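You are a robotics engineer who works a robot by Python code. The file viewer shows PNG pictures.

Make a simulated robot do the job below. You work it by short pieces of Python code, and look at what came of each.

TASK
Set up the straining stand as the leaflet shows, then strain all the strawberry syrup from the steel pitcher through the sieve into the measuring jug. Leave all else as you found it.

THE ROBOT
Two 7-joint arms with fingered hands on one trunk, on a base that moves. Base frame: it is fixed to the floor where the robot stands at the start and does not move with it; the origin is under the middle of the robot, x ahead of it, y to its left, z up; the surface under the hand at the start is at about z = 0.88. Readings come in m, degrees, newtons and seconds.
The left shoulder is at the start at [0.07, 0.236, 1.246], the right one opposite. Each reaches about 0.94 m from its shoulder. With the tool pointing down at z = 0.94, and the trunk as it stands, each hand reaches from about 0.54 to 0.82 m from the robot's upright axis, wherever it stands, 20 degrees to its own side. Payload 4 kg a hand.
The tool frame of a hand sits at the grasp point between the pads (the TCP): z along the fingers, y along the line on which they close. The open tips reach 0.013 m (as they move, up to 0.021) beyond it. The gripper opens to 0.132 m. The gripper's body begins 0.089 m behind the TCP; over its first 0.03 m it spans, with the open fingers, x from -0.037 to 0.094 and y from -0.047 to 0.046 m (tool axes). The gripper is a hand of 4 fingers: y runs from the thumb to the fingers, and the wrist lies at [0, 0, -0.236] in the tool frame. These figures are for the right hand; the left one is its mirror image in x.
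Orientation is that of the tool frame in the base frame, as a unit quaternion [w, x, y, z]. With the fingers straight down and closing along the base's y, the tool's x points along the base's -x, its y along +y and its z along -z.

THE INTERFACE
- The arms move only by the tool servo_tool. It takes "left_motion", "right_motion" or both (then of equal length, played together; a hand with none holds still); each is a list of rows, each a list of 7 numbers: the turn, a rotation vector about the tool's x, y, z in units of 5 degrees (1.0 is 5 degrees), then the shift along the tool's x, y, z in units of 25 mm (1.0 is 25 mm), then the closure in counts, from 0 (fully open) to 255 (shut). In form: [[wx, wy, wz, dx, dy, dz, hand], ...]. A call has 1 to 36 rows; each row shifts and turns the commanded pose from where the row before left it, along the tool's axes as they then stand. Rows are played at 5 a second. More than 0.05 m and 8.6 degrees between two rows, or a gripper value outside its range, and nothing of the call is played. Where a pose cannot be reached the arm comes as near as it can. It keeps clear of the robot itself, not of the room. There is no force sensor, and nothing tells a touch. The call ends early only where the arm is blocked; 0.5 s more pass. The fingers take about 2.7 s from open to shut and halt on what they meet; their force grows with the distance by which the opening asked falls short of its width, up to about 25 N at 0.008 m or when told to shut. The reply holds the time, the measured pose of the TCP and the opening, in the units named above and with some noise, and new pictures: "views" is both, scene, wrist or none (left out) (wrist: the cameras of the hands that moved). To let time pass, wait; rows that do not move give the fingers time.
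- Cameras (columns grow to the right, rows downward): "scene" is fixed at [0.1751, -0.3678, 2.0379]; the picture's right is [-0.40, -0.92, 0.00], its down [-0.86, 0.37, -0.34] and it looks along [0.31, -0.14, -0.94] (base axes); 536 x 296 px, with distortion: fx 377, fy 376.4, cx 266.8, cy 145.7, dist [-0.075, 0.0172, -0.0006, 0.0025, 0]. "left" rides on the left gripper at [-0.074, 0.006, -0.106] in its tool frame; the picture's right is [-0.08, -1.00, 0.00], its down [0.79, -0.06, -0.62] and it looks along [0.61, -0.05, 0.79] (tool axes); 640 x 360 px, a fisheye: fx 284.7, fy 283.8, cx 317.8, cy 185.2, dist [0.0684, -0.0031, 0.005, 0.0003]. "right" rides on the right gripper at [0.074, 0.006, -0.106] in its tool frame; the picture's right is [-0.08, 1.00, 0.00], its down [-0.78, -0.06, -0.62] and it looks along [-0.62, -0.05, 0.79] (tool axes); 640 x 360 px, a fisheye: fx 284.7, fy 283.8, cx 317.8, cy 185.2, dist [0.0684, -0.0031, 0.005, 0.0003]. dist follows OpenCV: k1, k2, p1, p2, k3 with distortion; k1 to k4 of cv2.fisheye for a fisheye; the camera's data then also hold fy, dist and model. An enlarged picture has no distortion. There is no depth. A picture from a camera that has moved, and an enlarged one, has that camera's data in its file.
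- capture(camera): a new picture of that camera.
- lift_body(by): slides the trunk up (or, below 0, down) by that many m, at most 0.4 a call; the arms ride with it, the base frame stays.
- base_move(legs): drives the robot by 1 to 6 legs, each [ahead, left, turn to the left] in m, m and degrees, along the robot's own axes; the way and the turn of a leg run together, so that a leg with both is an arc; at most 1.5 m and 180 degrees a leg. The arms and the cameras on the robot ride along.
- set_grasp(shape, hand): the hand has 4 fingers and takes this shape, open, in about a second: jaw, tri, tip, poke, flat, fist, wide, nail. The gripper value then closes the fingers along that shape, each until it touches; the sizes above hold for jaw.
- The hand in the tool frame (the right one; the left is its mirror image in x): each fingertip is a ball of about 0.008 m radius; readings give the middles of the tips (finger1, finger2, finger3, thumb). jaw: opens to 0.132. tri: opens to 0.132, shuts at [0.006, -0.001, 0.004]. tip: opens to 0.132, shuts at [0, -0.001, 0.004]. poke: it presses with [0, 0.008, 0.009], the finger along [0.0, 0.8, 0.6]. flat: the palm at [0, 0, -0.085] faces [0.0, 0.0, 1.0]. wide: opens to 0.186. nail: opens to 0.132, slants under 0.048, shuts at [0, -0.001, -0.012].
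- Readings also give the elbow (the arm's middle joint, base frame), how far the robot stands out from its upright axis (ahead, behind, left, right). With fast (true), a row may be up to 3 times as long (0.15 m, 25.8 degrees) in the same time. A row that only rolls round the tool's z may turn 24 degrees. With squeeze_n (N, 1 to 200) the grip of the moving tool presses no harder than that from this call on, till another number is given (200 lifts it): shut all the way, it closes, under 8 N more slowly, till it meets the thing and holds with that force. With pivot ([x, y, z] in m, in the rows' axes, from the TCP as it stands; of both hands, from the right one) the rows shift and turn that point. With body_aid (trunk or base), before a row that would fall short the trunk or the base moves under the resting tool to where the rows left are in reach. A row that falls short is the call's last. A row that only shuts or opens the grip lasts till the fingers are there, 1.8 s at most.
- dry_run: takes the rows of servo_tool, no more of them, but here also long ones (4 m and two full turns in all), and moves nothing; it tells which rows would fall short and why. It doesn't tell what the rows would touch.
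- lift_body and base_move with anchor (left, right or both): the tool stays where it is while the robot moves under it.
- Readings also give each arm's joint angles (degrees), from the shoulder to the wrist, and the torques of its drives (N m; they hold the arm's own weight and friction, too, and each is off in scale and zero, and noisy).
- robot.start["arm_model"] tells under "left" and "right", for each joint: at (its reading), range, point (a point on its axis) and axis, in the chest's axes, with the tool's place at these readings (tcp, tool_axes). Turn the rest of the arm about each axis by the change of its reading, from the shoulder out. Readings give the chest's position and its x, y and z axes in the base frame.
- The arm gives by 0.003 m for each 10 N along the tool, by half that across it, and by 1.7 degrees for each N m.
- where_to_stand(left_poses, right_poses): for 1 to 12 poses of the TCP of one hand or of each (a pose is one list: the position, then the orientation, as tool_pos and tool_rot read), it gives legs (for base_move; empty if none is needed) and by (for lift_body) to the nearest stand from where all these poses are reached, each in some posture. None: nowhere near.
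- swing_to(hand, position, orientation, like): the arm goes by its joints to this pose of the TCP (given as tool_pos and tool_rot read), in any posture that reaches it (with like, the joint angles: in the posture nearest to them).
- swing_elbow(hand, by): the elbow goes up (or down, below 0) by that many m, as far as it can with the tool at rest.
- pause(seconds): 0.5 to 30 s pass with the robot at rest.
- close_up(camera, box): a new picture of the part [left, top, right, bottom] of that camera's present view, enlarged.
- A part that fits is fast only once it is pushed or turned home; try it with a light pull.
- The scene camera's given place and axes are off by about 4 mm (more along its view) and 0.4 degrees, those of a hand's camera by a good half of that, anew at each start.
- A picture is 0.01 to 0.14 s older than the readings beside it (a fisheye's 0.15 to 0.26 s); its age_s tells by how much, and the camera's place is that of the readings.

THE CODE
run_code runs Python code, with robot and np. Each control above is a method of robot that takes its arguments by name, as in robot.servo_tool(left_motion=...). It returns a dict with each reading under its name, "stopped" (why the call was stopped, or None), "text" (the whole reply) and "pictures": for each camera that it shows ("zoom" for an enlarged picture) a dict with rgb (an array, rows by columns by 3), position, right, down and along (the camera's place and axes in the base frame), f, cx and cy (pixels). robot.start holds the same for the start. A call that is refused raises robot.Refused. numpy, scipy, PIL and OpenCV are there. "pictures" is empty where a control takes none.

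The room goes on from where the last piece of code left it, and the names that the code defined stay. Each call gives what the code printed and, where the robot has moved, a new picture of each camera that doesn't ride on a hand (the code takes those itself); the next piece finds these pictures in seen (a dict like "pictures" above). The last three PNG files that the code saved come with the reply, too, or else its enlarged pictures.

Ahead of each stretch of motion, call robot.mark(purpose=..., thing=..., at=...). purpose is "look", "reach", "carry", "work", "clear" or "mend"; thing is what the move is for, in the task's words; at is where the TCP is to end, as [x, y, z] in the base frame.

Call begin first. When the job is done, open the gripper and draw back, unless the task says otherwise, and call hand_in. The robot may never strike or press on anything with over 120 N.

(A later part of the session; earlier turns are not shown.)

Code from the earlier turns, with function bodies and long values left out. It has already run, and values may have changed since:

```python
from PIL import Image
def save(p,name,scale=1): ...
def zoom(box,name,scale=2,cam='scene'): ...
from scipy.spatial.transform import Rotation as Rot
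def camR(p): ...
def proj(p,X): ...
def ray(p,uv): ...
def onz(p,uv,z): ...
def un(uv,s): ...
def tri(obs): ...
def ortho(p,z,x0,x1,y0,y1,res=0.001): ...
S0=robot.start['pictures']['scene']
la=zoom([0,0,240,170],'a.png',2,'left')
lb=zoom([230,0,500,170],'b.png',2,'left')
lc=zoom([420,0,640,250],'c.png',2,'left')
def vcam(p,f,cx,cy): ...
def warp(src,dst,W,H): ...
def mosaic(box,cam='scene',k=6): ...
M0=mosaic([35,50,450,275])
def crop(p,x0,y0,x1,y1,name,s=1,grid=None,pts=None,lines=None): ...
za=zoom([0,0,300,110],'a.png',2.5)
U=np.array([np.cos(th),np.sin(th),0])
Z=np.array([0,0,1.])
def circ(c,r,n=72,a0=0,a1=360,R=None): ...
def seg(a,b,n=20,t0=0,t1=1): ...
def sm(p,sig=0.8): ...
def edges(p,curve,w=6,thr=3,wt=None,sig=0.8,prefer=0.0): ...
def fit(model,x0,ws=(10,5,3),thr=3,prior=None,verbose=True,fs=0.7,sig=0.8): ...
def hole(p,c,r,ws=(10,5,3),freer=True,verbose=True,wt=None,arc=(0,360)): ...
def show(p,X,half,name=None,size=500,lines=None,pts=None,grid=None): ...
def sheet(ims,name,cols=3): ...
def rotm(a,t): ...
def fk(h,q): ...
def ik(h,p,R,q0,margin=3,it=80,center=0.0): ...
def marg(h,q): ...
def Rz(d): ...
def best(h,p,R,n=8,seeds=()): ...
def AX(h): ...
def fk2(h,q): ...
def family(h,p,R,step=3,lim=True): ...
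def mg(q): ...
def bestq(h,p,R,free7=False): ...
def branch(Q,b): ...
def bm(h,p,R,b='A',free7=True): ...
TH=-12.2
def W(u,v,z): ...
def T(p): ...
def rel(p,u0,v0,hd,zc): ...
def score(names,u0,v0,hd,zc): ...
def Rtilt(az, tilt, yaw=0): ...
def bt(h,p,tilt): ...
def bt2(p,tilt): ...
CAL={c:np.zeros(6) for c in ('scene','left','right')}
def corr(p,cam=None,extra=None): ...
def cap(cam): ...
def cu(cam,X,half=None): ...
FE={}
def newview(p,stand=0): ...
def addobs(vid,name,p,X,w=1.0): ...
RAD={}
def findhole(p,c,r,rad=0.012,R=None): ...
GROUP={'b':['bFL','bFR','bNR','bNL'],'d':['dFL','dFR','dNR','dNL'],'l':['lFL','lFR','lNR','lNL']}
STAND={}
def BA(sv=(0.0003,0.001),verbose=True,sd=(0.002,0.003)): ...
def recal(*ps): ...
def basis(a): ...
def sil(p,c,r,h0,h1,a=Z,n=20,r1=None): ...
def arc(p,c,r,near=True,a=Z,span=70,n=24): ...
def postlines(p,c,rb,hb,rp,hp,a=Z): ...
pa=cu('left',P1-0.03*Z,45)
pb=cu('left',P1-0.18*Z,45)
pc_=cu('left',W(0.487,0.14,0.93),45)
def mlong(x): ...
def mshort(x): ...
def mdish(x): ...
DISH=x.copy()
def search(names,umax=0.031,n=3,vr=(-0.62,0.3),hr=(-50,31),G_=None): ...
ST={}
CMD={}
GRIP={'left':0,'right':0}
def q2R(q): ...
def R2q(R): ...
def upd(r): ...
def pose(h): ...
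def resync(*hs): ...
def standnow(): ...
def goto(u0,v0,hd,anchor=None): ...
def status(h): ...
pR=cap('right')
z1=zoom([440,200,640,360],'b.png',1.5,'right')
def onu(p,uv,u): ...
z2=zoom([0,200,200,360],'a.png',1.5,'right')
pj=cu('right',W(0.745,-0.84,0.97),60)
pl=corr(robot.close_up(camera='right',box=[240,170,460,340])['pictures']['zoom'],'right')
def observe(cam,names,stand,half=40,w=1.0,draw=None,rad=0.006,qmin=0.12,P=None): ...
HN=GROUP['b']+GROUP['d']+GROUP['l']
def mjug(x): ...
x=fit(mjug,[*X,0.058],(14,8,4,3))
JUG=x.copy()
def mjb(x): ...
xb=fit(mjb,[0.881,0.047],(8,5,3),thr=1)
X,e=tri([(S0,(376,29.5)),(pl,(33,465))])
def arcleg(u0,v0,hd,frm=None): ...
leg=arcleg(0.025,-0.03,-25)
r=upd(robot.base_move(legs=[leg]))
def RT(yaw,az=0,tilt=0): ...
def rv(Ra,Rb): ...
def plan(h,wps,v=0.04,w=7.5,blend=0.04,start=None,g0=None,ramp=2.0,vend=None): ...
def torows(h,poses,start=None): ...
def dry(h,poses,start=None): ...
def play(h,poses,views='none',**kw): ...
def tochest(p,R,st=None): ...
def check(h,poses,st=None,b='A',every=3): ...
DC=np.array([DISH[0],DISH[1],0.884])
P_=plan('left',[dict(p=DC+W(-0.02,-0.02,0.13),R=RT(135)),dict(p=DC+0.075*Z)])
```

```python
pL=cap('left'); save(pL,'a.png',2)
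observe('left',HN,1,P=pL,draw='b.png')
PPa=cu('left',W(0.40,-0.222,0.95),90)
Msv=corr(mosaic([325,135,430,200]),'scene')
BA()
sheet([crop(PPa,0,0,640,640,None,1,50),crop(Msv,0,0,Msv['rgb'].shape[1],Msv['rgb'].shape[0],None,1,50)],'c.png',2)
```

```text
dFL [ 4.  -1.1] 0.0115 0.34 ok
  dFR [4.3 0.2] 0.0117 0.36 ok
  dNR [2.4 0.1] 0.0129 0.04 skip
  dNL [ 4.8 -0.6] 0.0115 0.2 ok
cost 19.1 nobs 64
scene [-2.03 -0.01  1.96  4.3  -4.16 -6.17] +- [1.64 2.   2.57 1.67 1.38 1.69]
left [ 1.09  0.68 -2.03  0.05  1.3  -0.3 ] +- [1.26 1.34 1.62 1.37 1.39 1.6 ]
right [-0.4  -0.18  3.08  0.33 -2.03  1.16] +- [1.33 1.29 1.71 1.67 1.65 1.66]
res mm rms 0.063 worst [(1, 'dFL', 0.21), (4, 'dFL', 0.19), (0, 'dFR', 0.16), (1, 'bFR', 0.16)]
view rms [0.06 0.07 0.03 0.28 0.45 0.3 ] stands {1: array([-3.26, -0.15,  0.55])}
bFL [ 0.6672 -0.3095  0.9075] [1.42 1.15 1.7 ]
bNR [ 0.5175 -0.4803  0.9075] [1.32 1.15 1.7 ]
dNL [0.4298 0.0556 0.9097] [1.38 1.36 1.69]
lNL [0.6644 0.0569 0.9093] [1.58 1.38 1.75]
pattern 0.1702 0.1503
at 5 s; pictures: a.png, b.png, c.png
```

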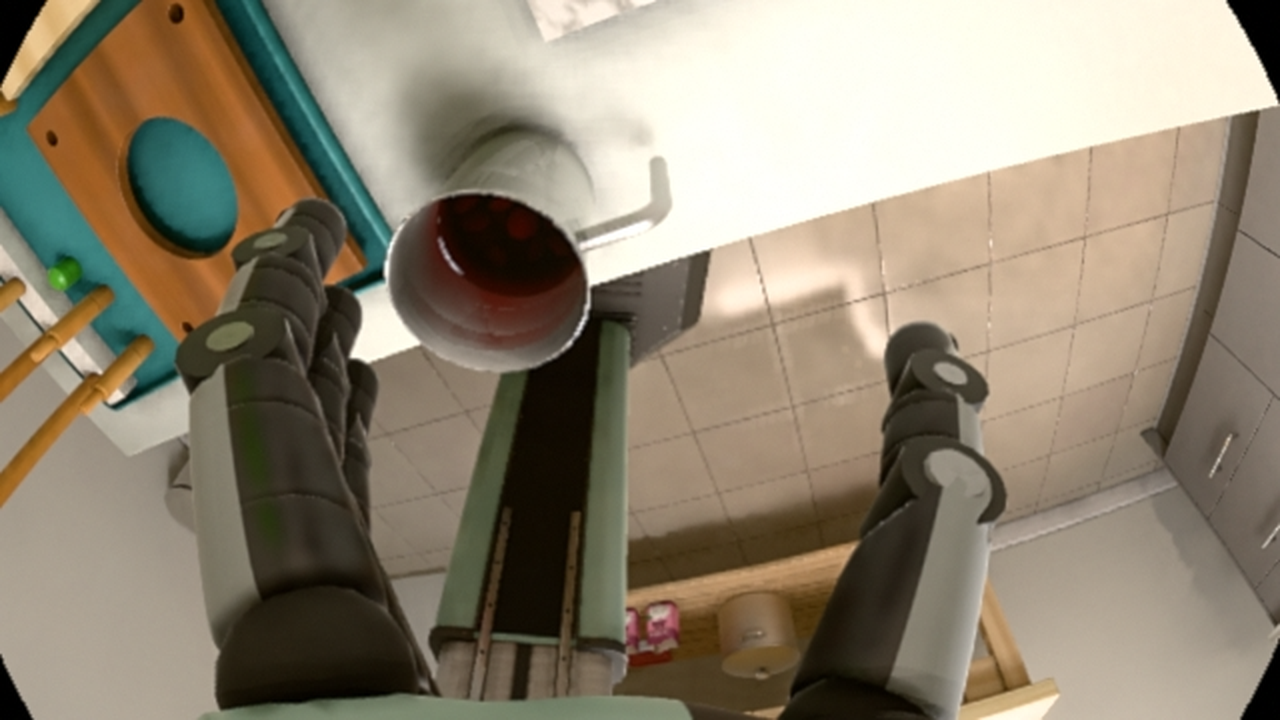

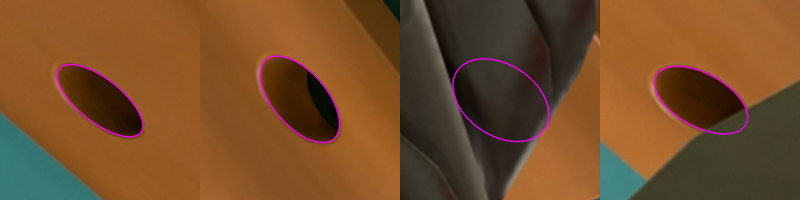

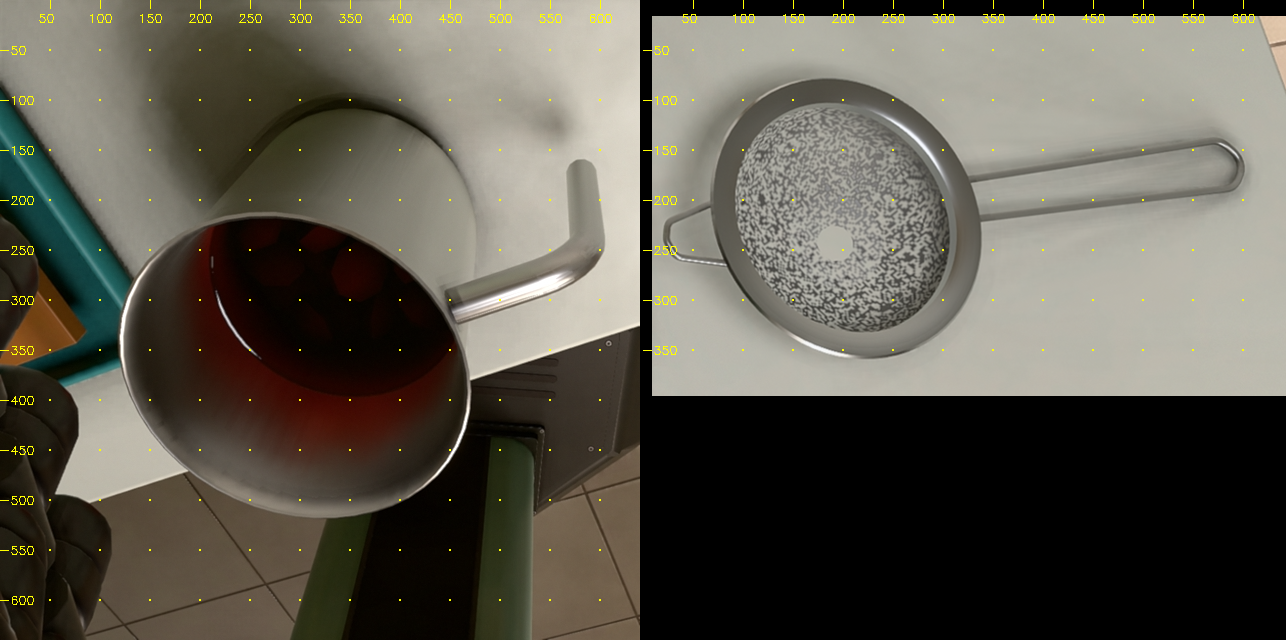

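```python
CUR=1; C0=np.array([0.5,-0.4,0])
def SW(s=None):
    s=CUR if s is None else s; d=STAND.get(s,np.zeros(3)); Rr=Rz(np.degrees(d[2])); return Rr,C0-Rr@C0+[d[0],d[1],0]
def toW(p,R,s=None): Rr,t=SW(s); return Rr@p+t,Rr@R
def toR(p,R,s=None): Rr,t=SW(s); return Rr.T@(np.asarray(p)-t),Rr.T@R
def cmdw(h): return toW(*CMD[h])
def posew(h): return toW(*pose(h))
def corr(p,cam=None,extra=None):
    cam=cam or p['cam']; p['cam']=cam
    if 'nomR' not in p: p['nomR']=camR(p); p['nomp']=np.array(p['position'],float); p['stand']=CUR
    d=CAL[cam]+(extra if extra is not None else p.get('extra',0))
    R=p['nomR'].T@Rot.from_rotvec(d[3:]).as_matrix(); pos=p['nomp']+p['nomR'].T@d[:3]
    if cam!='scene': pos,R=toW(pos,R,p.get('stand',0))
    p['position']=pos; p['right'],p['down'],p['along']=R.T
    return p
PPa['stand']=1
_plan=plan
def plan(h,wps,**kw):
    st=kw.get('start') or CMD[h]; p,R=toW(*st); out=[]
    for x in wps:
        x=dict(x); p=np.array(x['p'],float) if 'p' in x else p+x.get('d',0); R=x.get('R',R); x['p'],x['R']=toR(p,R); out.append(x)
    return _plan(h,out,**kw)
def status(h):
    p,R=pose(h); e=p-CMD[h][0]; er=np.degrees(Rot.from_matrix(R@CMD[h][1].T).as_rotvec())
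    print(h,'t=%.1f'%ST['time'],'T',T(posew(h)[0]),'err mm',(T(e)*1000).round(1),'deg',T(er).round(2),'open',ST[h+'_opening'],'q',ST[h+'_joint angles'],'chest z',ST['chest position'][2],'stopped',ST['stopped'])
def mark(purpose,thing,at): robot.mark(purpose=purpose,thing=thing,at=[round(float(t),4) for t in at])
recal(M0,S0)
mark('reach','green dish',DC+0.013*Z)
P_=plan('left',[dict(p=DC+W(-0.02,-0.02,0.13),R=RT(135)),dict(p=DC+0.085*Z)]); dry('left',P_)
play('left',P_)
pL=cap('left'); save(pL,'a.png',2)
observe('left',HN,1,P=pL,draw='b.png'); BA()
```

```text
every row is in reach
left t=11.3 T [0.8039 0.1815 0.969 ] err mm [0.2 1.7 0. ] deg [ 0.03  0.11 -0.25] open 0.1318 q [87.9, 38.4, -124.8, 39.3, -63.9, 26.0, -13.5] chest z 1.4039 stopped None
  bFL [-2.8 -4.8] 0.0102 0.39 ok
  bFR [-2.6 -6.4] 0.01 0.25 ok
  dFL [-3.2 -2.5] 0.012 0.52 ok
  lFL [-2.3 -2.8] 0.0119 0.5 ok
  lFR [-0.  0.] 0.012 0.02 skip
  lNR [-3. -4.] 0.0119 0.54 ok
  lNL [-3.1 -3.1] 0.0119 0.59 ok
cost 22.8 nobs 76
scene [-1.71  0.22  3.64  4.32 -4.21 -6.36] +- [1.56 1.84 1.94 1.55 1.28 1.35]
left [ 1.92  1.17 -1.49  0.36  1.61 -0.2 ] +- [0.48 1.05 1.22 1.06 1.08 1.27]
right [-0.06 -0.19  3.44  0.09 -1.94  1.03] +- [1.26 1.23 1.68 1.61 1.51 1.44]
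res mm rms 0.065 worst [(4, 'dFL', 0.2), (1, 'lNR', 0.2), (1, 'dFL', 0.17), (1, 'lNL', 0.16)]
view rms [0.05 0.08 0.05 0.3  0.39 0.4 ] stands {1: array([-2.64,  0.03, -0.04])}
bFL [ 0.6667 -0.3099  0.9081] [0.97 0.9  1.57]
bNR [ 0.5173 -0.4803  0.9081] [1.11 1.02 1.57]
dNL [0.4297 0.0545 0.9102] [0.61 0.53 1.56]
lNL [0.6637 0.0557 0.9101] [0.68 0.61 1.56]
pattern 0.1699 0.15
at 11 s; pictures: scene, a.png, b.png
```

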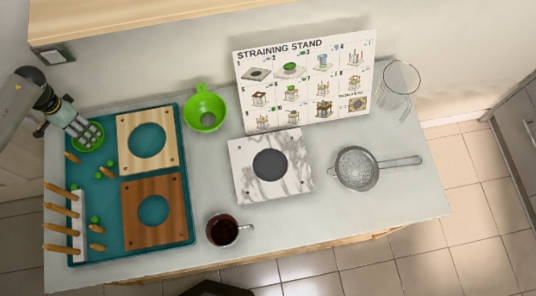

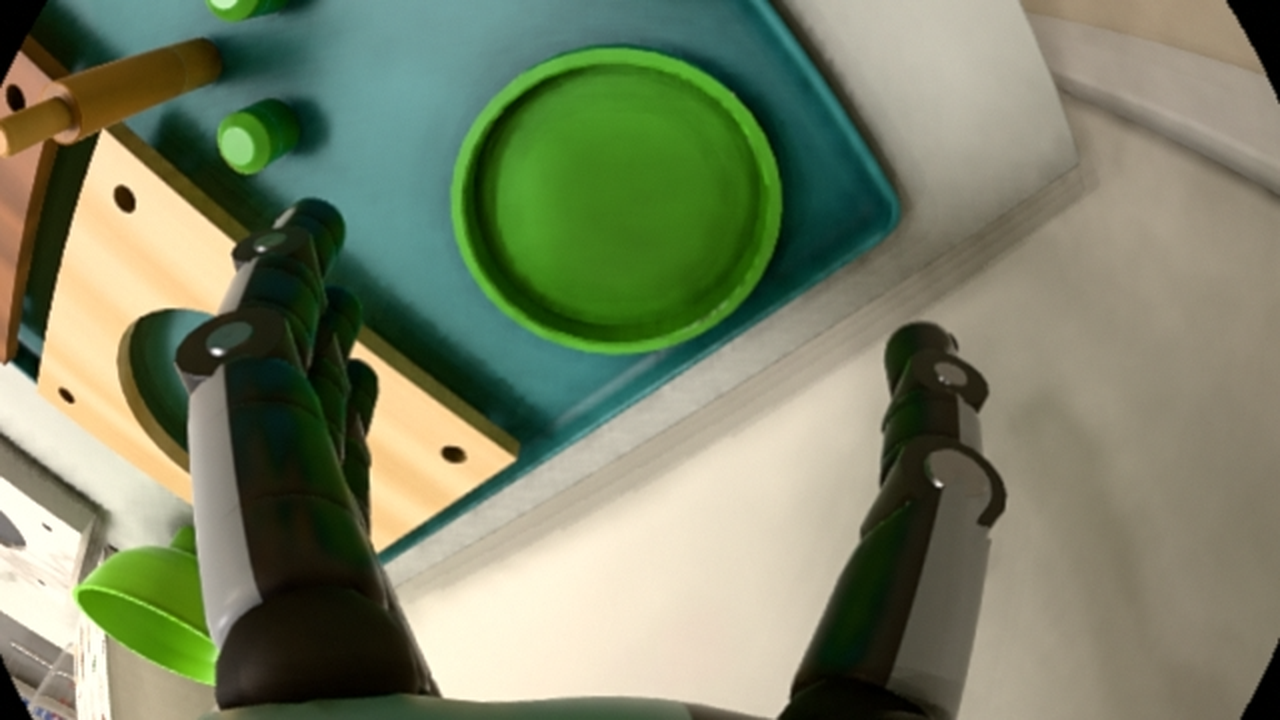

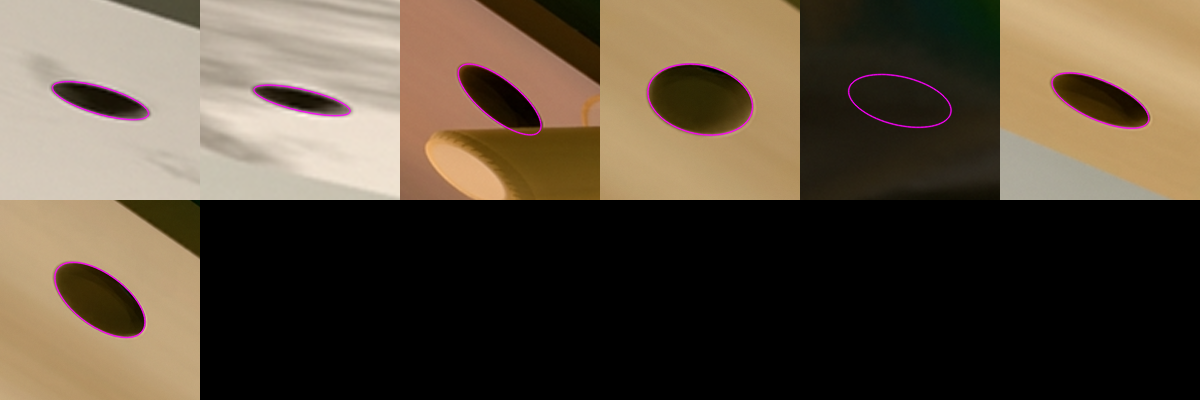

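```python
recal(M0,S0,pL,pL)
M1=corr(mosaic([35,140,125,270]),'scene')
pd=cu('left',DC+0.01*Z,130)
def mdish(x):
    c=np.array(x[:3]); r,h,ri=x[3:6]
    return [(M0,arc(M0,c,r,True,span=60,n=40)),(M0,arc(M0,c+h*Z,r,False,span=80,n=40)),(M0,circ(c+h*Z,ri)),(pd,circ(c+h*Z,r,100)),(pd,circ(c+h*Z,ri,100))]
x=fit(mdish,[DC[0],DC[1],0.886,0.055,0.016,0.0505],(8,6,4,2),thr=1); DISH=x.copy(); print(T(x[:3]))
pe=cu('left',W(0.86,0.07,0.905),35); pf=cu('left',W(0.69,0.108,0.9),35); pg=cu('left',W(0.65,0.07,0.905),40)
sheet([crop(pd,0,0,640,640,None,1,None,lines=[m[1] for m in mdish(x)[3:]]+[circ(x[:3],x[3])]),crop(pe,0,0,640,640,None,1,50),crop(pf,0,0,640,640,None,1,50),crop(pg,0,0,640,640,None,1,50)],'a.png',2)
crop(M1,0,0,M1['rgb'].shape[1],M1['rgb'].shape[0],'b.png',1.5,50)
```

```text
fit n=351/352 med=0.34 in=0.97 [0.8226 0.0045 0.8865 0.0552 0.0138 0.0504]
[0.8031 0.1782 0.8865]
at 11 s; pictures: a.png, b.png
```

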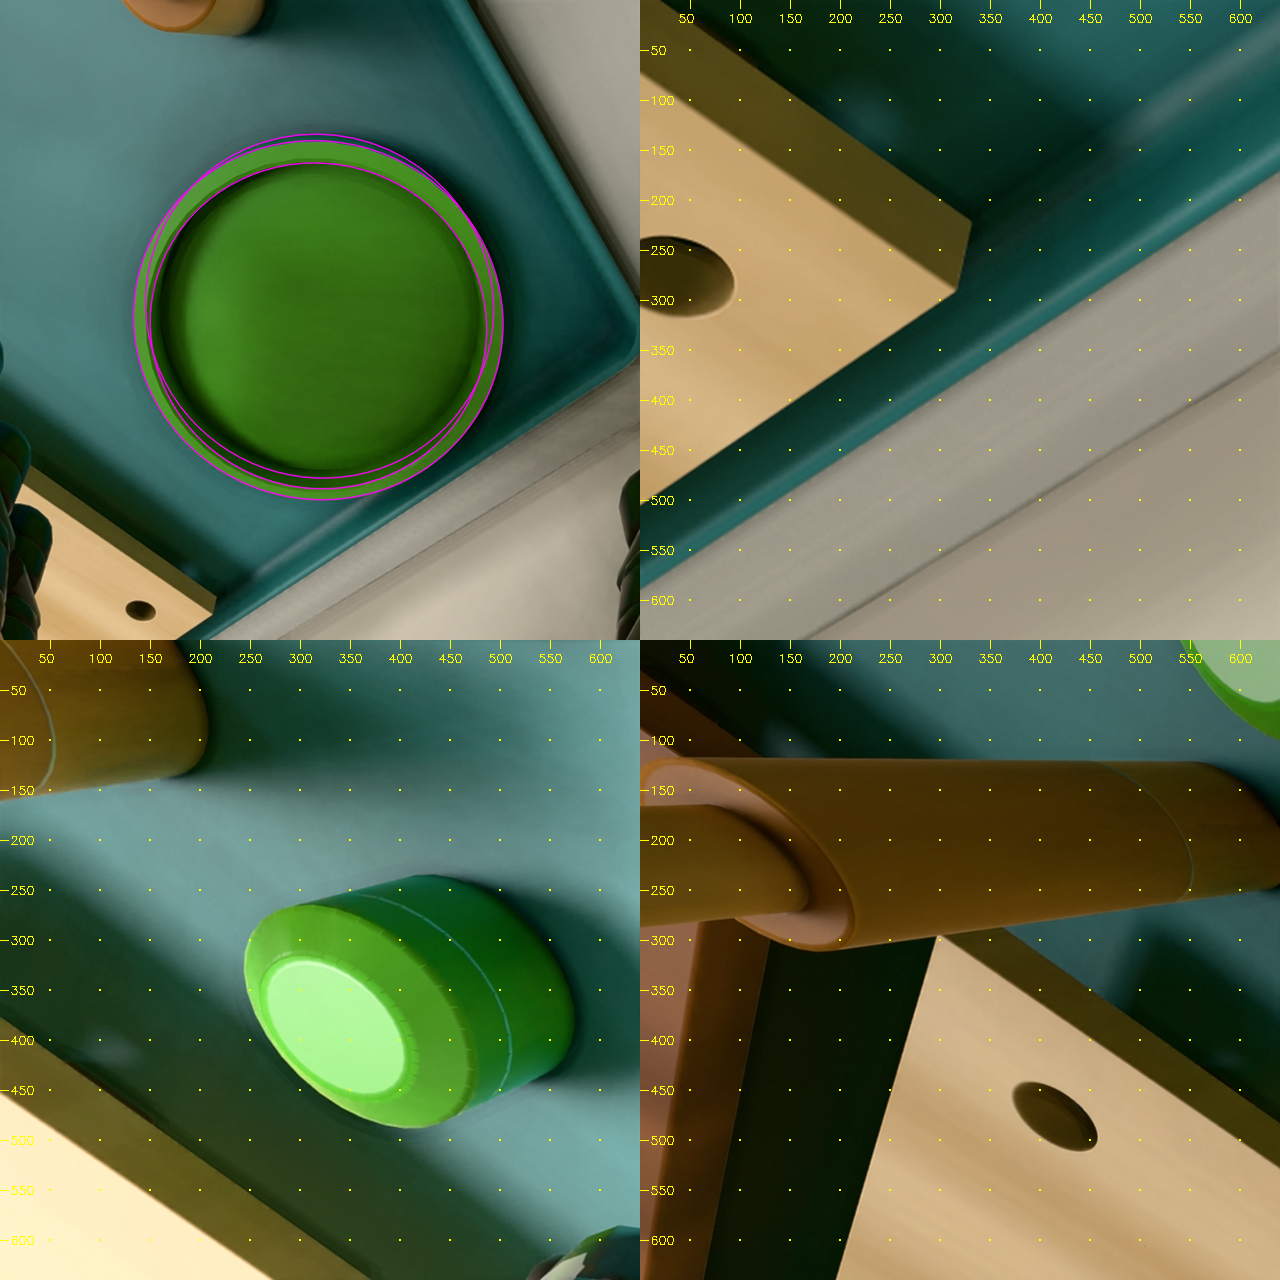

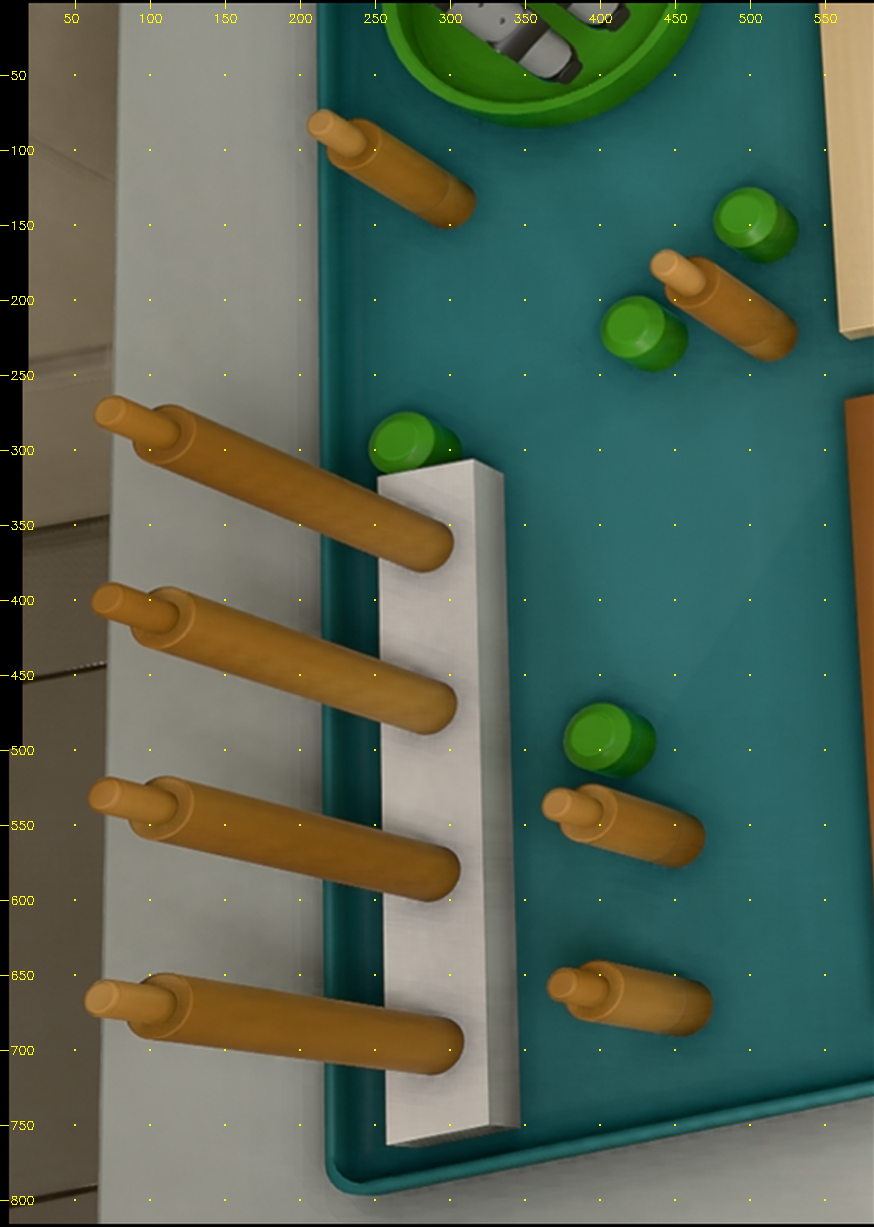

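```python
recal(lc,pc_,pa,pb,la,lb)
ZB=FE['bFL'][2]; BC=np.mean([FE[n] for n in GROUP['b']],0); print('base centre',T(BC))
x=fit(lambda x:[(lc,arc(lc,BC,x[0],True,span=60,n=40)),(lc,arc(lc,BC-x[1]*Z,x[0],False,span=45,n=40))],[0.056,0.004],(4,3,2))
a=onz(pe,(315,293),FE['lFL'][2]); d=ray(pe,(332,222))[0]; t=np.linalg.norm((a-pe['position'])[:2])/np.linalg.norm(d[:2]); print('light corner',T(a),'bottom',T(pe['position']+t*d))
def mcap(p,c,r=0.0115,h=0.019,rt=0.0075,ht=0.023):
    return [(p,arc(p,c,r,True,span=75)),(p,arc(p,c+h*Z,r,False,span=75))]+[(p,s) for s in sil(p,c,r,0.002,h-0.002,n=8)]
c0=onz(M1,(510,153),0.886)
x=fit(lambda x:[(pf,arc(pf,np.array(x[:3]),x[3],True,span=75)),(pf,arc(pf,np.array(x[:3])+x[4]*Z,x[3],True,span=75)),(pf,circ(np.array(x[:3])+x[6]*Z,x[5]))]+[(pf,s) for s in sil(pf,np.array(x[:3]),x[3],0.002,x[4]-0.002,n=10)]+mcap(M1,np.array(x[:3]),x[3],x[4]),[*c0,0.012,0.02,0.0065,0.025],(25,15,8,4,3),thr=1.5); CAPM=x.copy(); print('cap',T(x[:3]))
ims=[crop(pf,0,0,640,640,None,1,None,lines=[circ(x[:3],x[3]),circ(x[:3]+x[4]*Z,x[3]),circ(x[:3]+x[6]*Z,x[5])])]
def fitpost(p,c,hb,hp,ws=(6,4,2),verbose=False):
    def m(x):
        cc=np.array([x[0],x[1],c[2]]); return [(p,s) for s in sil(p,cc,0.009,0.005,hb-0.005)]+[(p,arc(p,cc,0.009)),(p,arc(p,cc+(hb+hp-0.001)*Z,0.0048,False))]
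    x=fit(m,c[:2],ws,thr=1.5,verbose=verbose); return np.array([x[0],x[1],c[2]])
ZT=0.8855
LONG=[fitpost(M1,onz(M1,uv,0.9065),0.157,0.027) for uv in [(288,695),(286,580),(284,469),(283,362)]]
SHORT=[fitpost(M1,onz(M1,uv,ZT),0.067,0.022) for uv in [(455,671),(450,558),(513,222),(299,133)]]
CAPS=[]
for uv in [(411,495),(283,306),(434,224),(508,152)]:
    c0=onz(M1,uv,ZT); x=fit(lambda x:mcap(M1,np.array([x[0],x[1],ZT]),CAPM[3],CAPM[4]),c0[:2],(5,3,2),verbose=False); CAPS.append(np.r_[x,ZT])
for n,L in (('long',LONG),('short',SHORT),('caps',CAPS)): print(n,[T(c).round(4).tolist() for c in L])
ln=[l for c in LONG for l in postlines(M1,c,0.009,0.157,0.005,0.027)]+[l for c in SHORT for l in postlines(M1,c,0.009,0.067,0.005,0.022)]+[circ(c+h*Z,CAPM[3]) for c in CAPS for h in (0,CAPM[4])]
ims.append(crop(M1,0,60,580,780,None,1.3,lines=ln)); sheet(ims,'a.png',2)
```

```text
base centre [ 0.592  -0.3951  0.9081]
  fit n=80/80 med=0.10 in=1.00 [0.0564 0.0014]
light corner [0.8537 0.076  0.9101] bottom [0.8538 0.0761 0.9001]
  fit n=177/204 med=0.50 in=0.77 [ 0.7008 -0.0416  0.8842  0.0109  0.0209  0.007   0.0247]
cap [0.6938 0.1075 0.8842]
long [[0.4312, 0.2169, 0.9065], [0.4862, 0.2171, 0.9065], [0.5412, 0.2174, 0.9065], [0.5962, 0.2175, 0.9065]]
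short [[0.4313, 0.1463, 0.8855], [0.4863, 0.1465, 0.8855], [0.6554, 0.1076, 0.8855], [0.7258, 0.2177, 0.8855]]
caps [[0.5212, 0.1631, 0.8855], [0.6337, 0.2255, 0.8855], [0.6607, 0.1469, 0.8855], [0.6932, 0.1069, 0.8855]]
at 11 s; pictures: a.png
```

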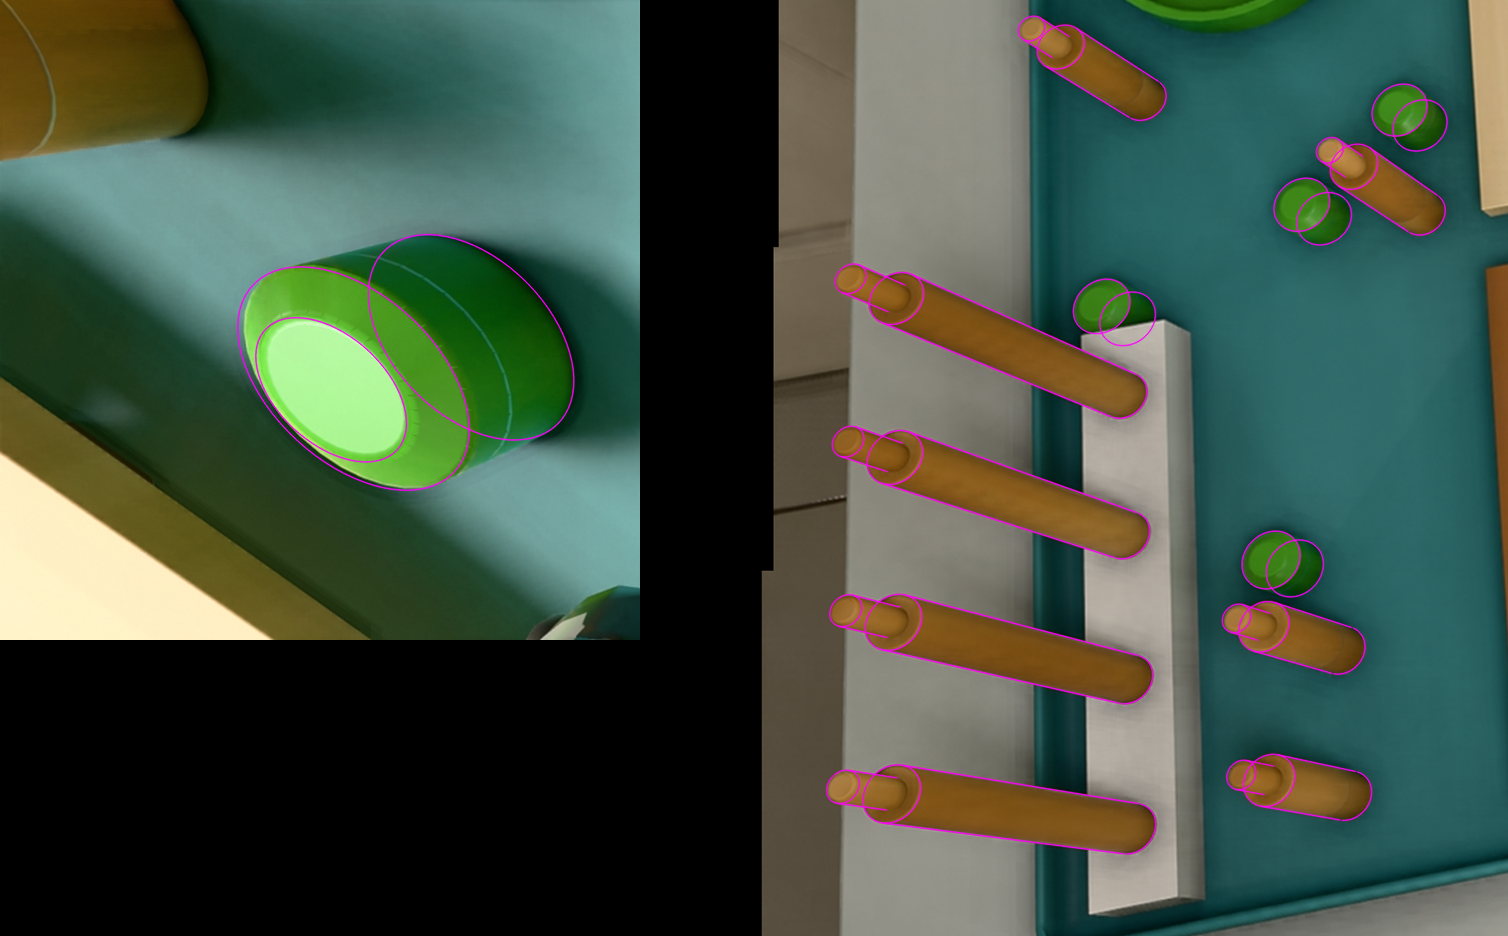

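```python
DC=np.array([DISH[0],DISH[1],0.885])
pw,Rw=posew('left'); err=pw-cmdw('left')[0]
tgt=np.array([DC[0],DC[1],0.904])-np.r_[err[:2]*0.6,0]+0.001*RT(135)[:,1]
mark('reach','green dish',tgt)
play('left',plan('left',[dict(p=tgt,R=RT(135),g=10,v=0.022)]))
print(ST['left_fingertips'])
pL=cap('left'); save(pL,'a.png',2)
```

```text
left t=12.8 T [0.8038 0.1777 0.9044] err mm [1.5 1.2 0.4] deg [ 0.14  0.08 -0.29] open 0.1267 q [78.6, 32.3, -126.7, 28.2, -57.3, 30.8, -12.6] chest z 1.4039 stopped None
[[-0.0229, 0.0676, 0.0066], [-0.0002, 0.0674, 0.0068], [0.023, 0.0674, 0.0069], [0.0005, -0.0673, 0.0053]]
at 13 s; pictures: scene, a.png
```

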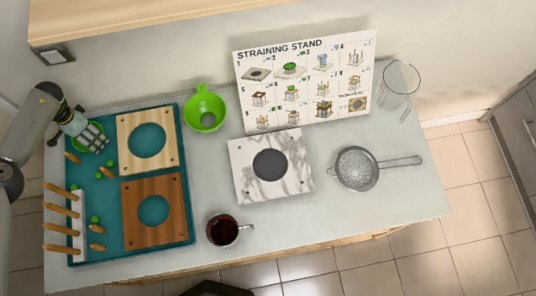

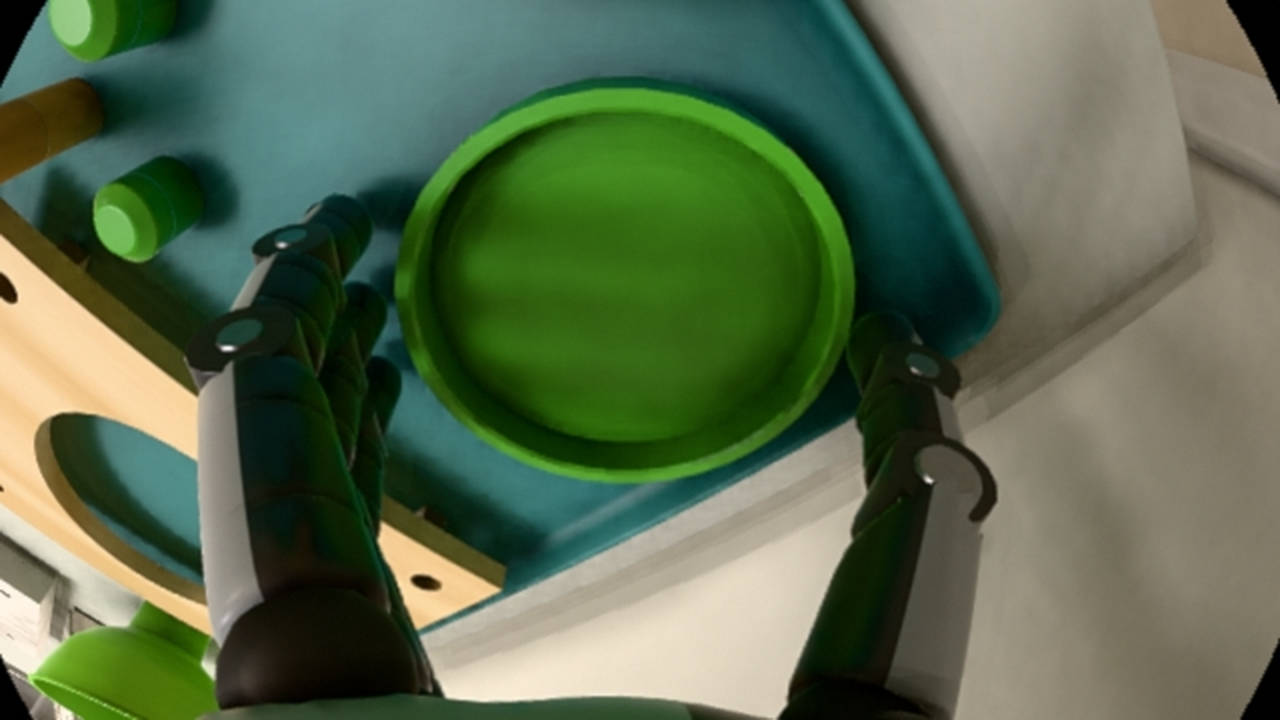

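```python
def hold(h,g,n=1,**kw):
    p,R=CMD[h]; return play(h,[(p,R,g)]*n,**kw)
p,R=CMD['left']
play('left',[(p-0.002*Z,R,14),(p-0.002*Z,R,255)],squeeze_n=12); print(ST['left_fingertips'])
pL=cap('left'); save(pL,'a.png',1.5)
```

```text
left t=15.2 T [0.8032 0.1777 0.9025] err mm [0.9 1.2 0.5] deg [ 0.03  0.11 -0.29] open 0.0981 q [78.3, 32.1, -126.9, 27.7, -57.0, 31.1, -12.6] chest z 1.4039 stopped None
[[-0.0234, 0.0551, 0.0045], [-0.0001, 0.0589, 0.0046], [0.023, 0.054, 0.0046], [-0.0001, -0.0631, 0.0033]]
at 15 s; pictures: scene, a.png
```

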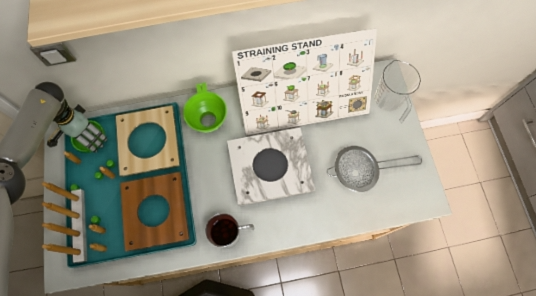

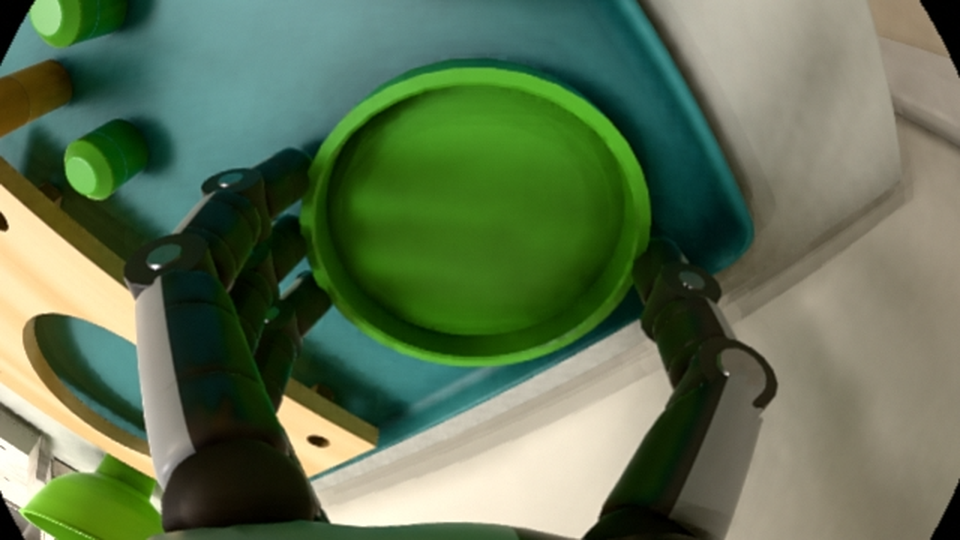

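```python
HOLE={n[1:]:FE[n] for n in GROUP['b']}
def mm(h,p,R,st): return bm(h,*tochest(p,R,st),'A',free7=False)
for st in [(0.025,-0.47,5,1.455),(0.025,-0.45,3,1.455),(0.025,-0.49,6,1.455)]:
    print(st)
    for tilt in (0,7,12):
        o=[]
        for c in [L+0.175*Z for L in LONG]+[HOLE[n]+0.17*Z for n in ('FL','FR','NL','NR')]:
            o.append('%d@%d'%max((mm('left',c,RT(y,y+180,tilt),st)[0],y) for y in range(0,200,20)))
        print('  ',tilt,o)
    print('   jug',[[round(mm('right',c,RT(y),st)[0]) for y in range(-180,180,45)] for c in (JUG[:3]+0.02*Z,BC+0.15*Z)])
```

```text
(0.025, -0.47, 5, 1.455)
   0 ['14@140', '15@60', '7@140', '-5@180', '20@60', '1@160', '23@160', '20@140']
   7 ['16@160', '19@180', '21@180', '0@180', '25@120', '13@140', '26@140', '26@80']
   12 ['18@140', '22@180', '24@180', '15@180', '28@120', '20@140', '28@100', '30@80']
   jug [[-5, -5, -5, -5, -5, -5, -5, -5], [20, 20, 10, 20, 20, 20, 20, 20]]
(0.025, -0.45, 3, 1.455)
   0 ['13@140', '15@100', '15@140', '-5@180', '20@120', '1@160', '23@160', '20@180']
   7 ['13@140', '19@180', '20@160', '14@180', '25@140', '13@140', '25@140', '26@100']
   12 ['14@120', '22@180', '24@180', '24@180', '28@140', '20@120', '28@100', '31@100']
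   jug [[-5, -5, -5, -5, -5, -5, -5, -5], [20, 20, 11, 20, 20, 20, 20, 20]]
(0.025, -0.49, 6, 1.455)
   0 ['14@80', '15@180', '-5@180', '-5@180', '20@80', '2@180', '22@140', '22@160']
   7 ['18@180', '20@180', '17@180', '-5@180', '25@140', '15@140', '25@140', '28@120']
   12 ['20@160', '23@180', '24@180', '5@180', '28@140', '21@140', '27@140', '30@100']
   jug [[7, 7, 7, 7, 7, 7, 7, 7], [18, 18, 10, 18, 18, 18, 18, 18]]
at 15 s; pictures: none, as the robot has not moved
```

```python
S2=np.array([0.025,-0.465,5,1.405]); s1=standnow()
pc_t,Rc_t=tochest(BC+0.125*Z,RT(150),S2)
Q=Rz(s1[2]+TH); pcar=Q@pc_t+W(s1[0],s1[1],s1[3]); Rcar=Q@Rc_t; print(T(pcar))
p0=cmdw('left')[0]
P_=plan('left',[dict(p=p0+0.05*Z,v=0.025,b=0.02),dict(p=p0+W(-0.03,-0.04,0.125),b=0.04),dict(p=pcar,R=Rcar)]); dry('left',P_)
mark('carry','green dish',BC+0.02*Z)
play('left',P_); print(ST['left_fingertips'])
pL=cap('left'); save(pL,'a.png',1.5)
observe('left',HN,1,P=pL,draw='b.png')
print(arcleg(*S2[:3]))
```

```text
[ 0.5565 -0.2426  1.032 ]
every row is in reach
left t=19.1 T [ 0.5553 -0.2407  1.0332] err mm [-1.2  2.   1.2] deg [-0.11  0.05  0.16] open 0.0962 q [96.0, 8.1, -111.4, 77.3, -70.9, 10.2, 35.4] chest z 1.4071 stopped None
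[[-0.0225, 0.0534, 0.0046], [-0.0004, 0.0589, 0.0051], [0.0229, 0.0533, 0.0052], [-0.0001, -0.0631, 0.0033]]
  bFL [ 7.3 -3.2] 0.0103 0.01 skip
  bFR [ 2.2 -3.3] 0.0104 0.35 ok
  bNR [-3.8  4.1] 0.0112 0.07 skip
  bNL [3.7 1.8] 0.0103 -0.01 skip
  lFR [ 1.5 -2. ] 0.0116 0.31 ok
  lNR [ 1.9 -1.8] 0.0117 0.31 ok
[0.07092357841919143, -0.4340771623352631, 28.900000000000002]
at 19 s; pictures: scene, a.png, b.png
```

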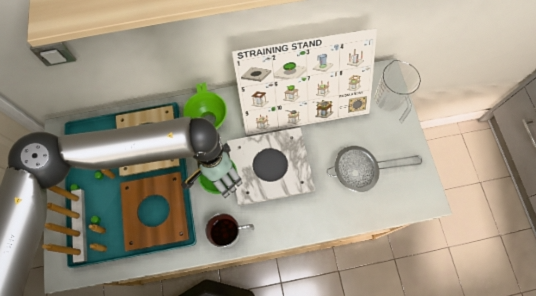

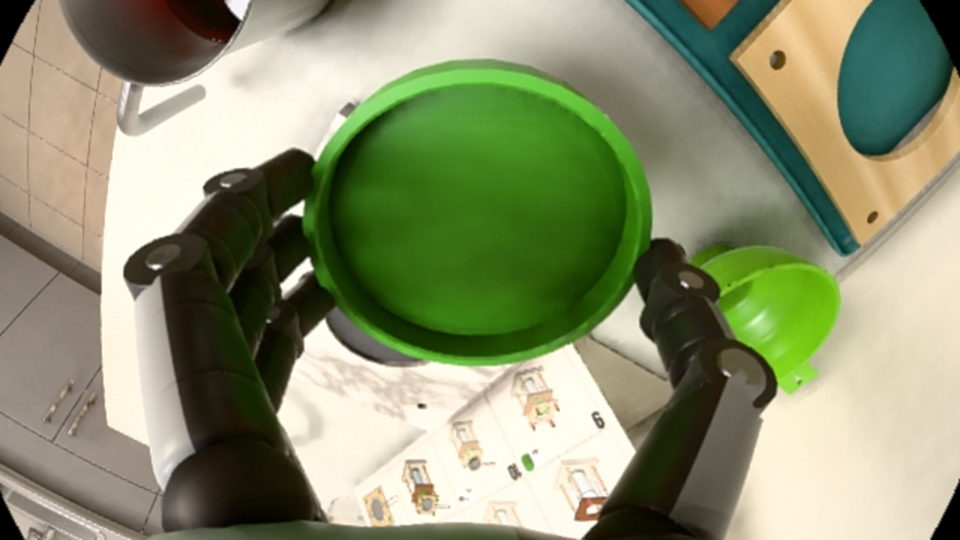

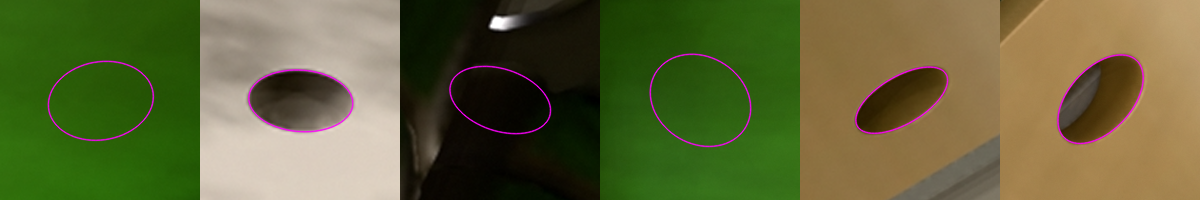

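```python
PFa=cu('left',W(0.785,-0.222,0.93),65); PPb=cu('left',W(0.40,-0.222,0.97),90); PDh=cu('left',posew('left')[0],140)
def inhand_dish(p):
    # dish in the tool frame, from the camera's own (nominal + calibrated) pose
    pw,Rw=posew('left')
    def m(x):
        c=pw+Rw@x[:3]; Rd=Rw@Rot.from_rotvec([x[3],x[4],0]).as_matrix()@np.diag([1,-1,-1]); a=Rd[:,2]
        return [(p,circ(c,0.0552,100,R=Rd)),(p,circ(c,0.0504,100,R=Rd)),(p,arc(p,c-x[5]*a,0.055,True,a,30))]
    x=fit(m,[0,-0.002,0.002,0,0,0.015],(10,6,4,2),thr=1); return x,[t[1] for t in m(x)]
xd,ln=inhand_dish(PDh)
sheet([crop(PDh,0,0,640,640,None,1,None,lines=ln),crop(PFa,0,0,640,640,None,1,50)],'a.png',2)
r=upd(robot.base_move(legs=[arcleg(*S2[:3])])); resync(); CUR=2; STAND[2]=STAND[1].copy(); print(standnow(),r['stopped']); status('left'); status('right')
pL=cap('left'); pR=cap('right'); Image.fromarray(np.vstack([pL['rgb'],pR['rgb']])).resize((960,1080),Image.LANCZOS).save('c.png')
observe('left',HN,2,P=pL,draw='b.png',rad=0.012); observe('right',HN,2,P=pR,rad=0.012)
```

```text
fit n=195/224 med=0.49 in=0.75 [ 0.0012 -0.0022  0.0019 -0.0028  0.0063  0.0147]
[ 0.028  -0.4683  5.      1.4075] None
left t=22.6 T [ 0.5865 -0.3953  1.0328] err mm [0. 0. 0.] deg [0. 0. 0.] open 0.0966 q [96.0, 8.0, -111.4, 77.2, -70.9, 10.2, 35.4] chest z 1.4075 stopped None
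right t=22.6 T [ 0.3292 -1.1951  1.2981] err mm [0. 0. 0.] deg [0. 0. 0.] open 0.1317 q [8.8, 133.7, -43.8, 78.3, -69.1, 48.3, -23.3] chest z 1.4075 stopped None
  bFL [ 2.6 -2.9] 0.0103 0.02 skip
  bFR [-4.2 14.4] 0.0113 0.0 skip
  bNR [ 2.1 -3. ] 0.0104 0.4 ok
  lFR [ 3.2 -3.2] 0.0116 0.27 ok
  lNR [ 3.1 -2.5] 0.0116 0.31 ok
  bFL [ 0.8 -1.9] 0.0096 0.23 ok
  bFR [ 0.5 -1.9] 0.0097 0.28 ok
  bNR [ 0.5 -1.8] 0.0097 0.33 ok
  bNL [ 0.8 -1.6] 0.0098 0.32 ok
  lFL [ 1.3 -2.6] 0.0109 0.15 skip
  lFR [ -4.1 -12.4] 0.012 0.0 skip
at 23 s; pictures: scene, a.png, c.png, b.png
```

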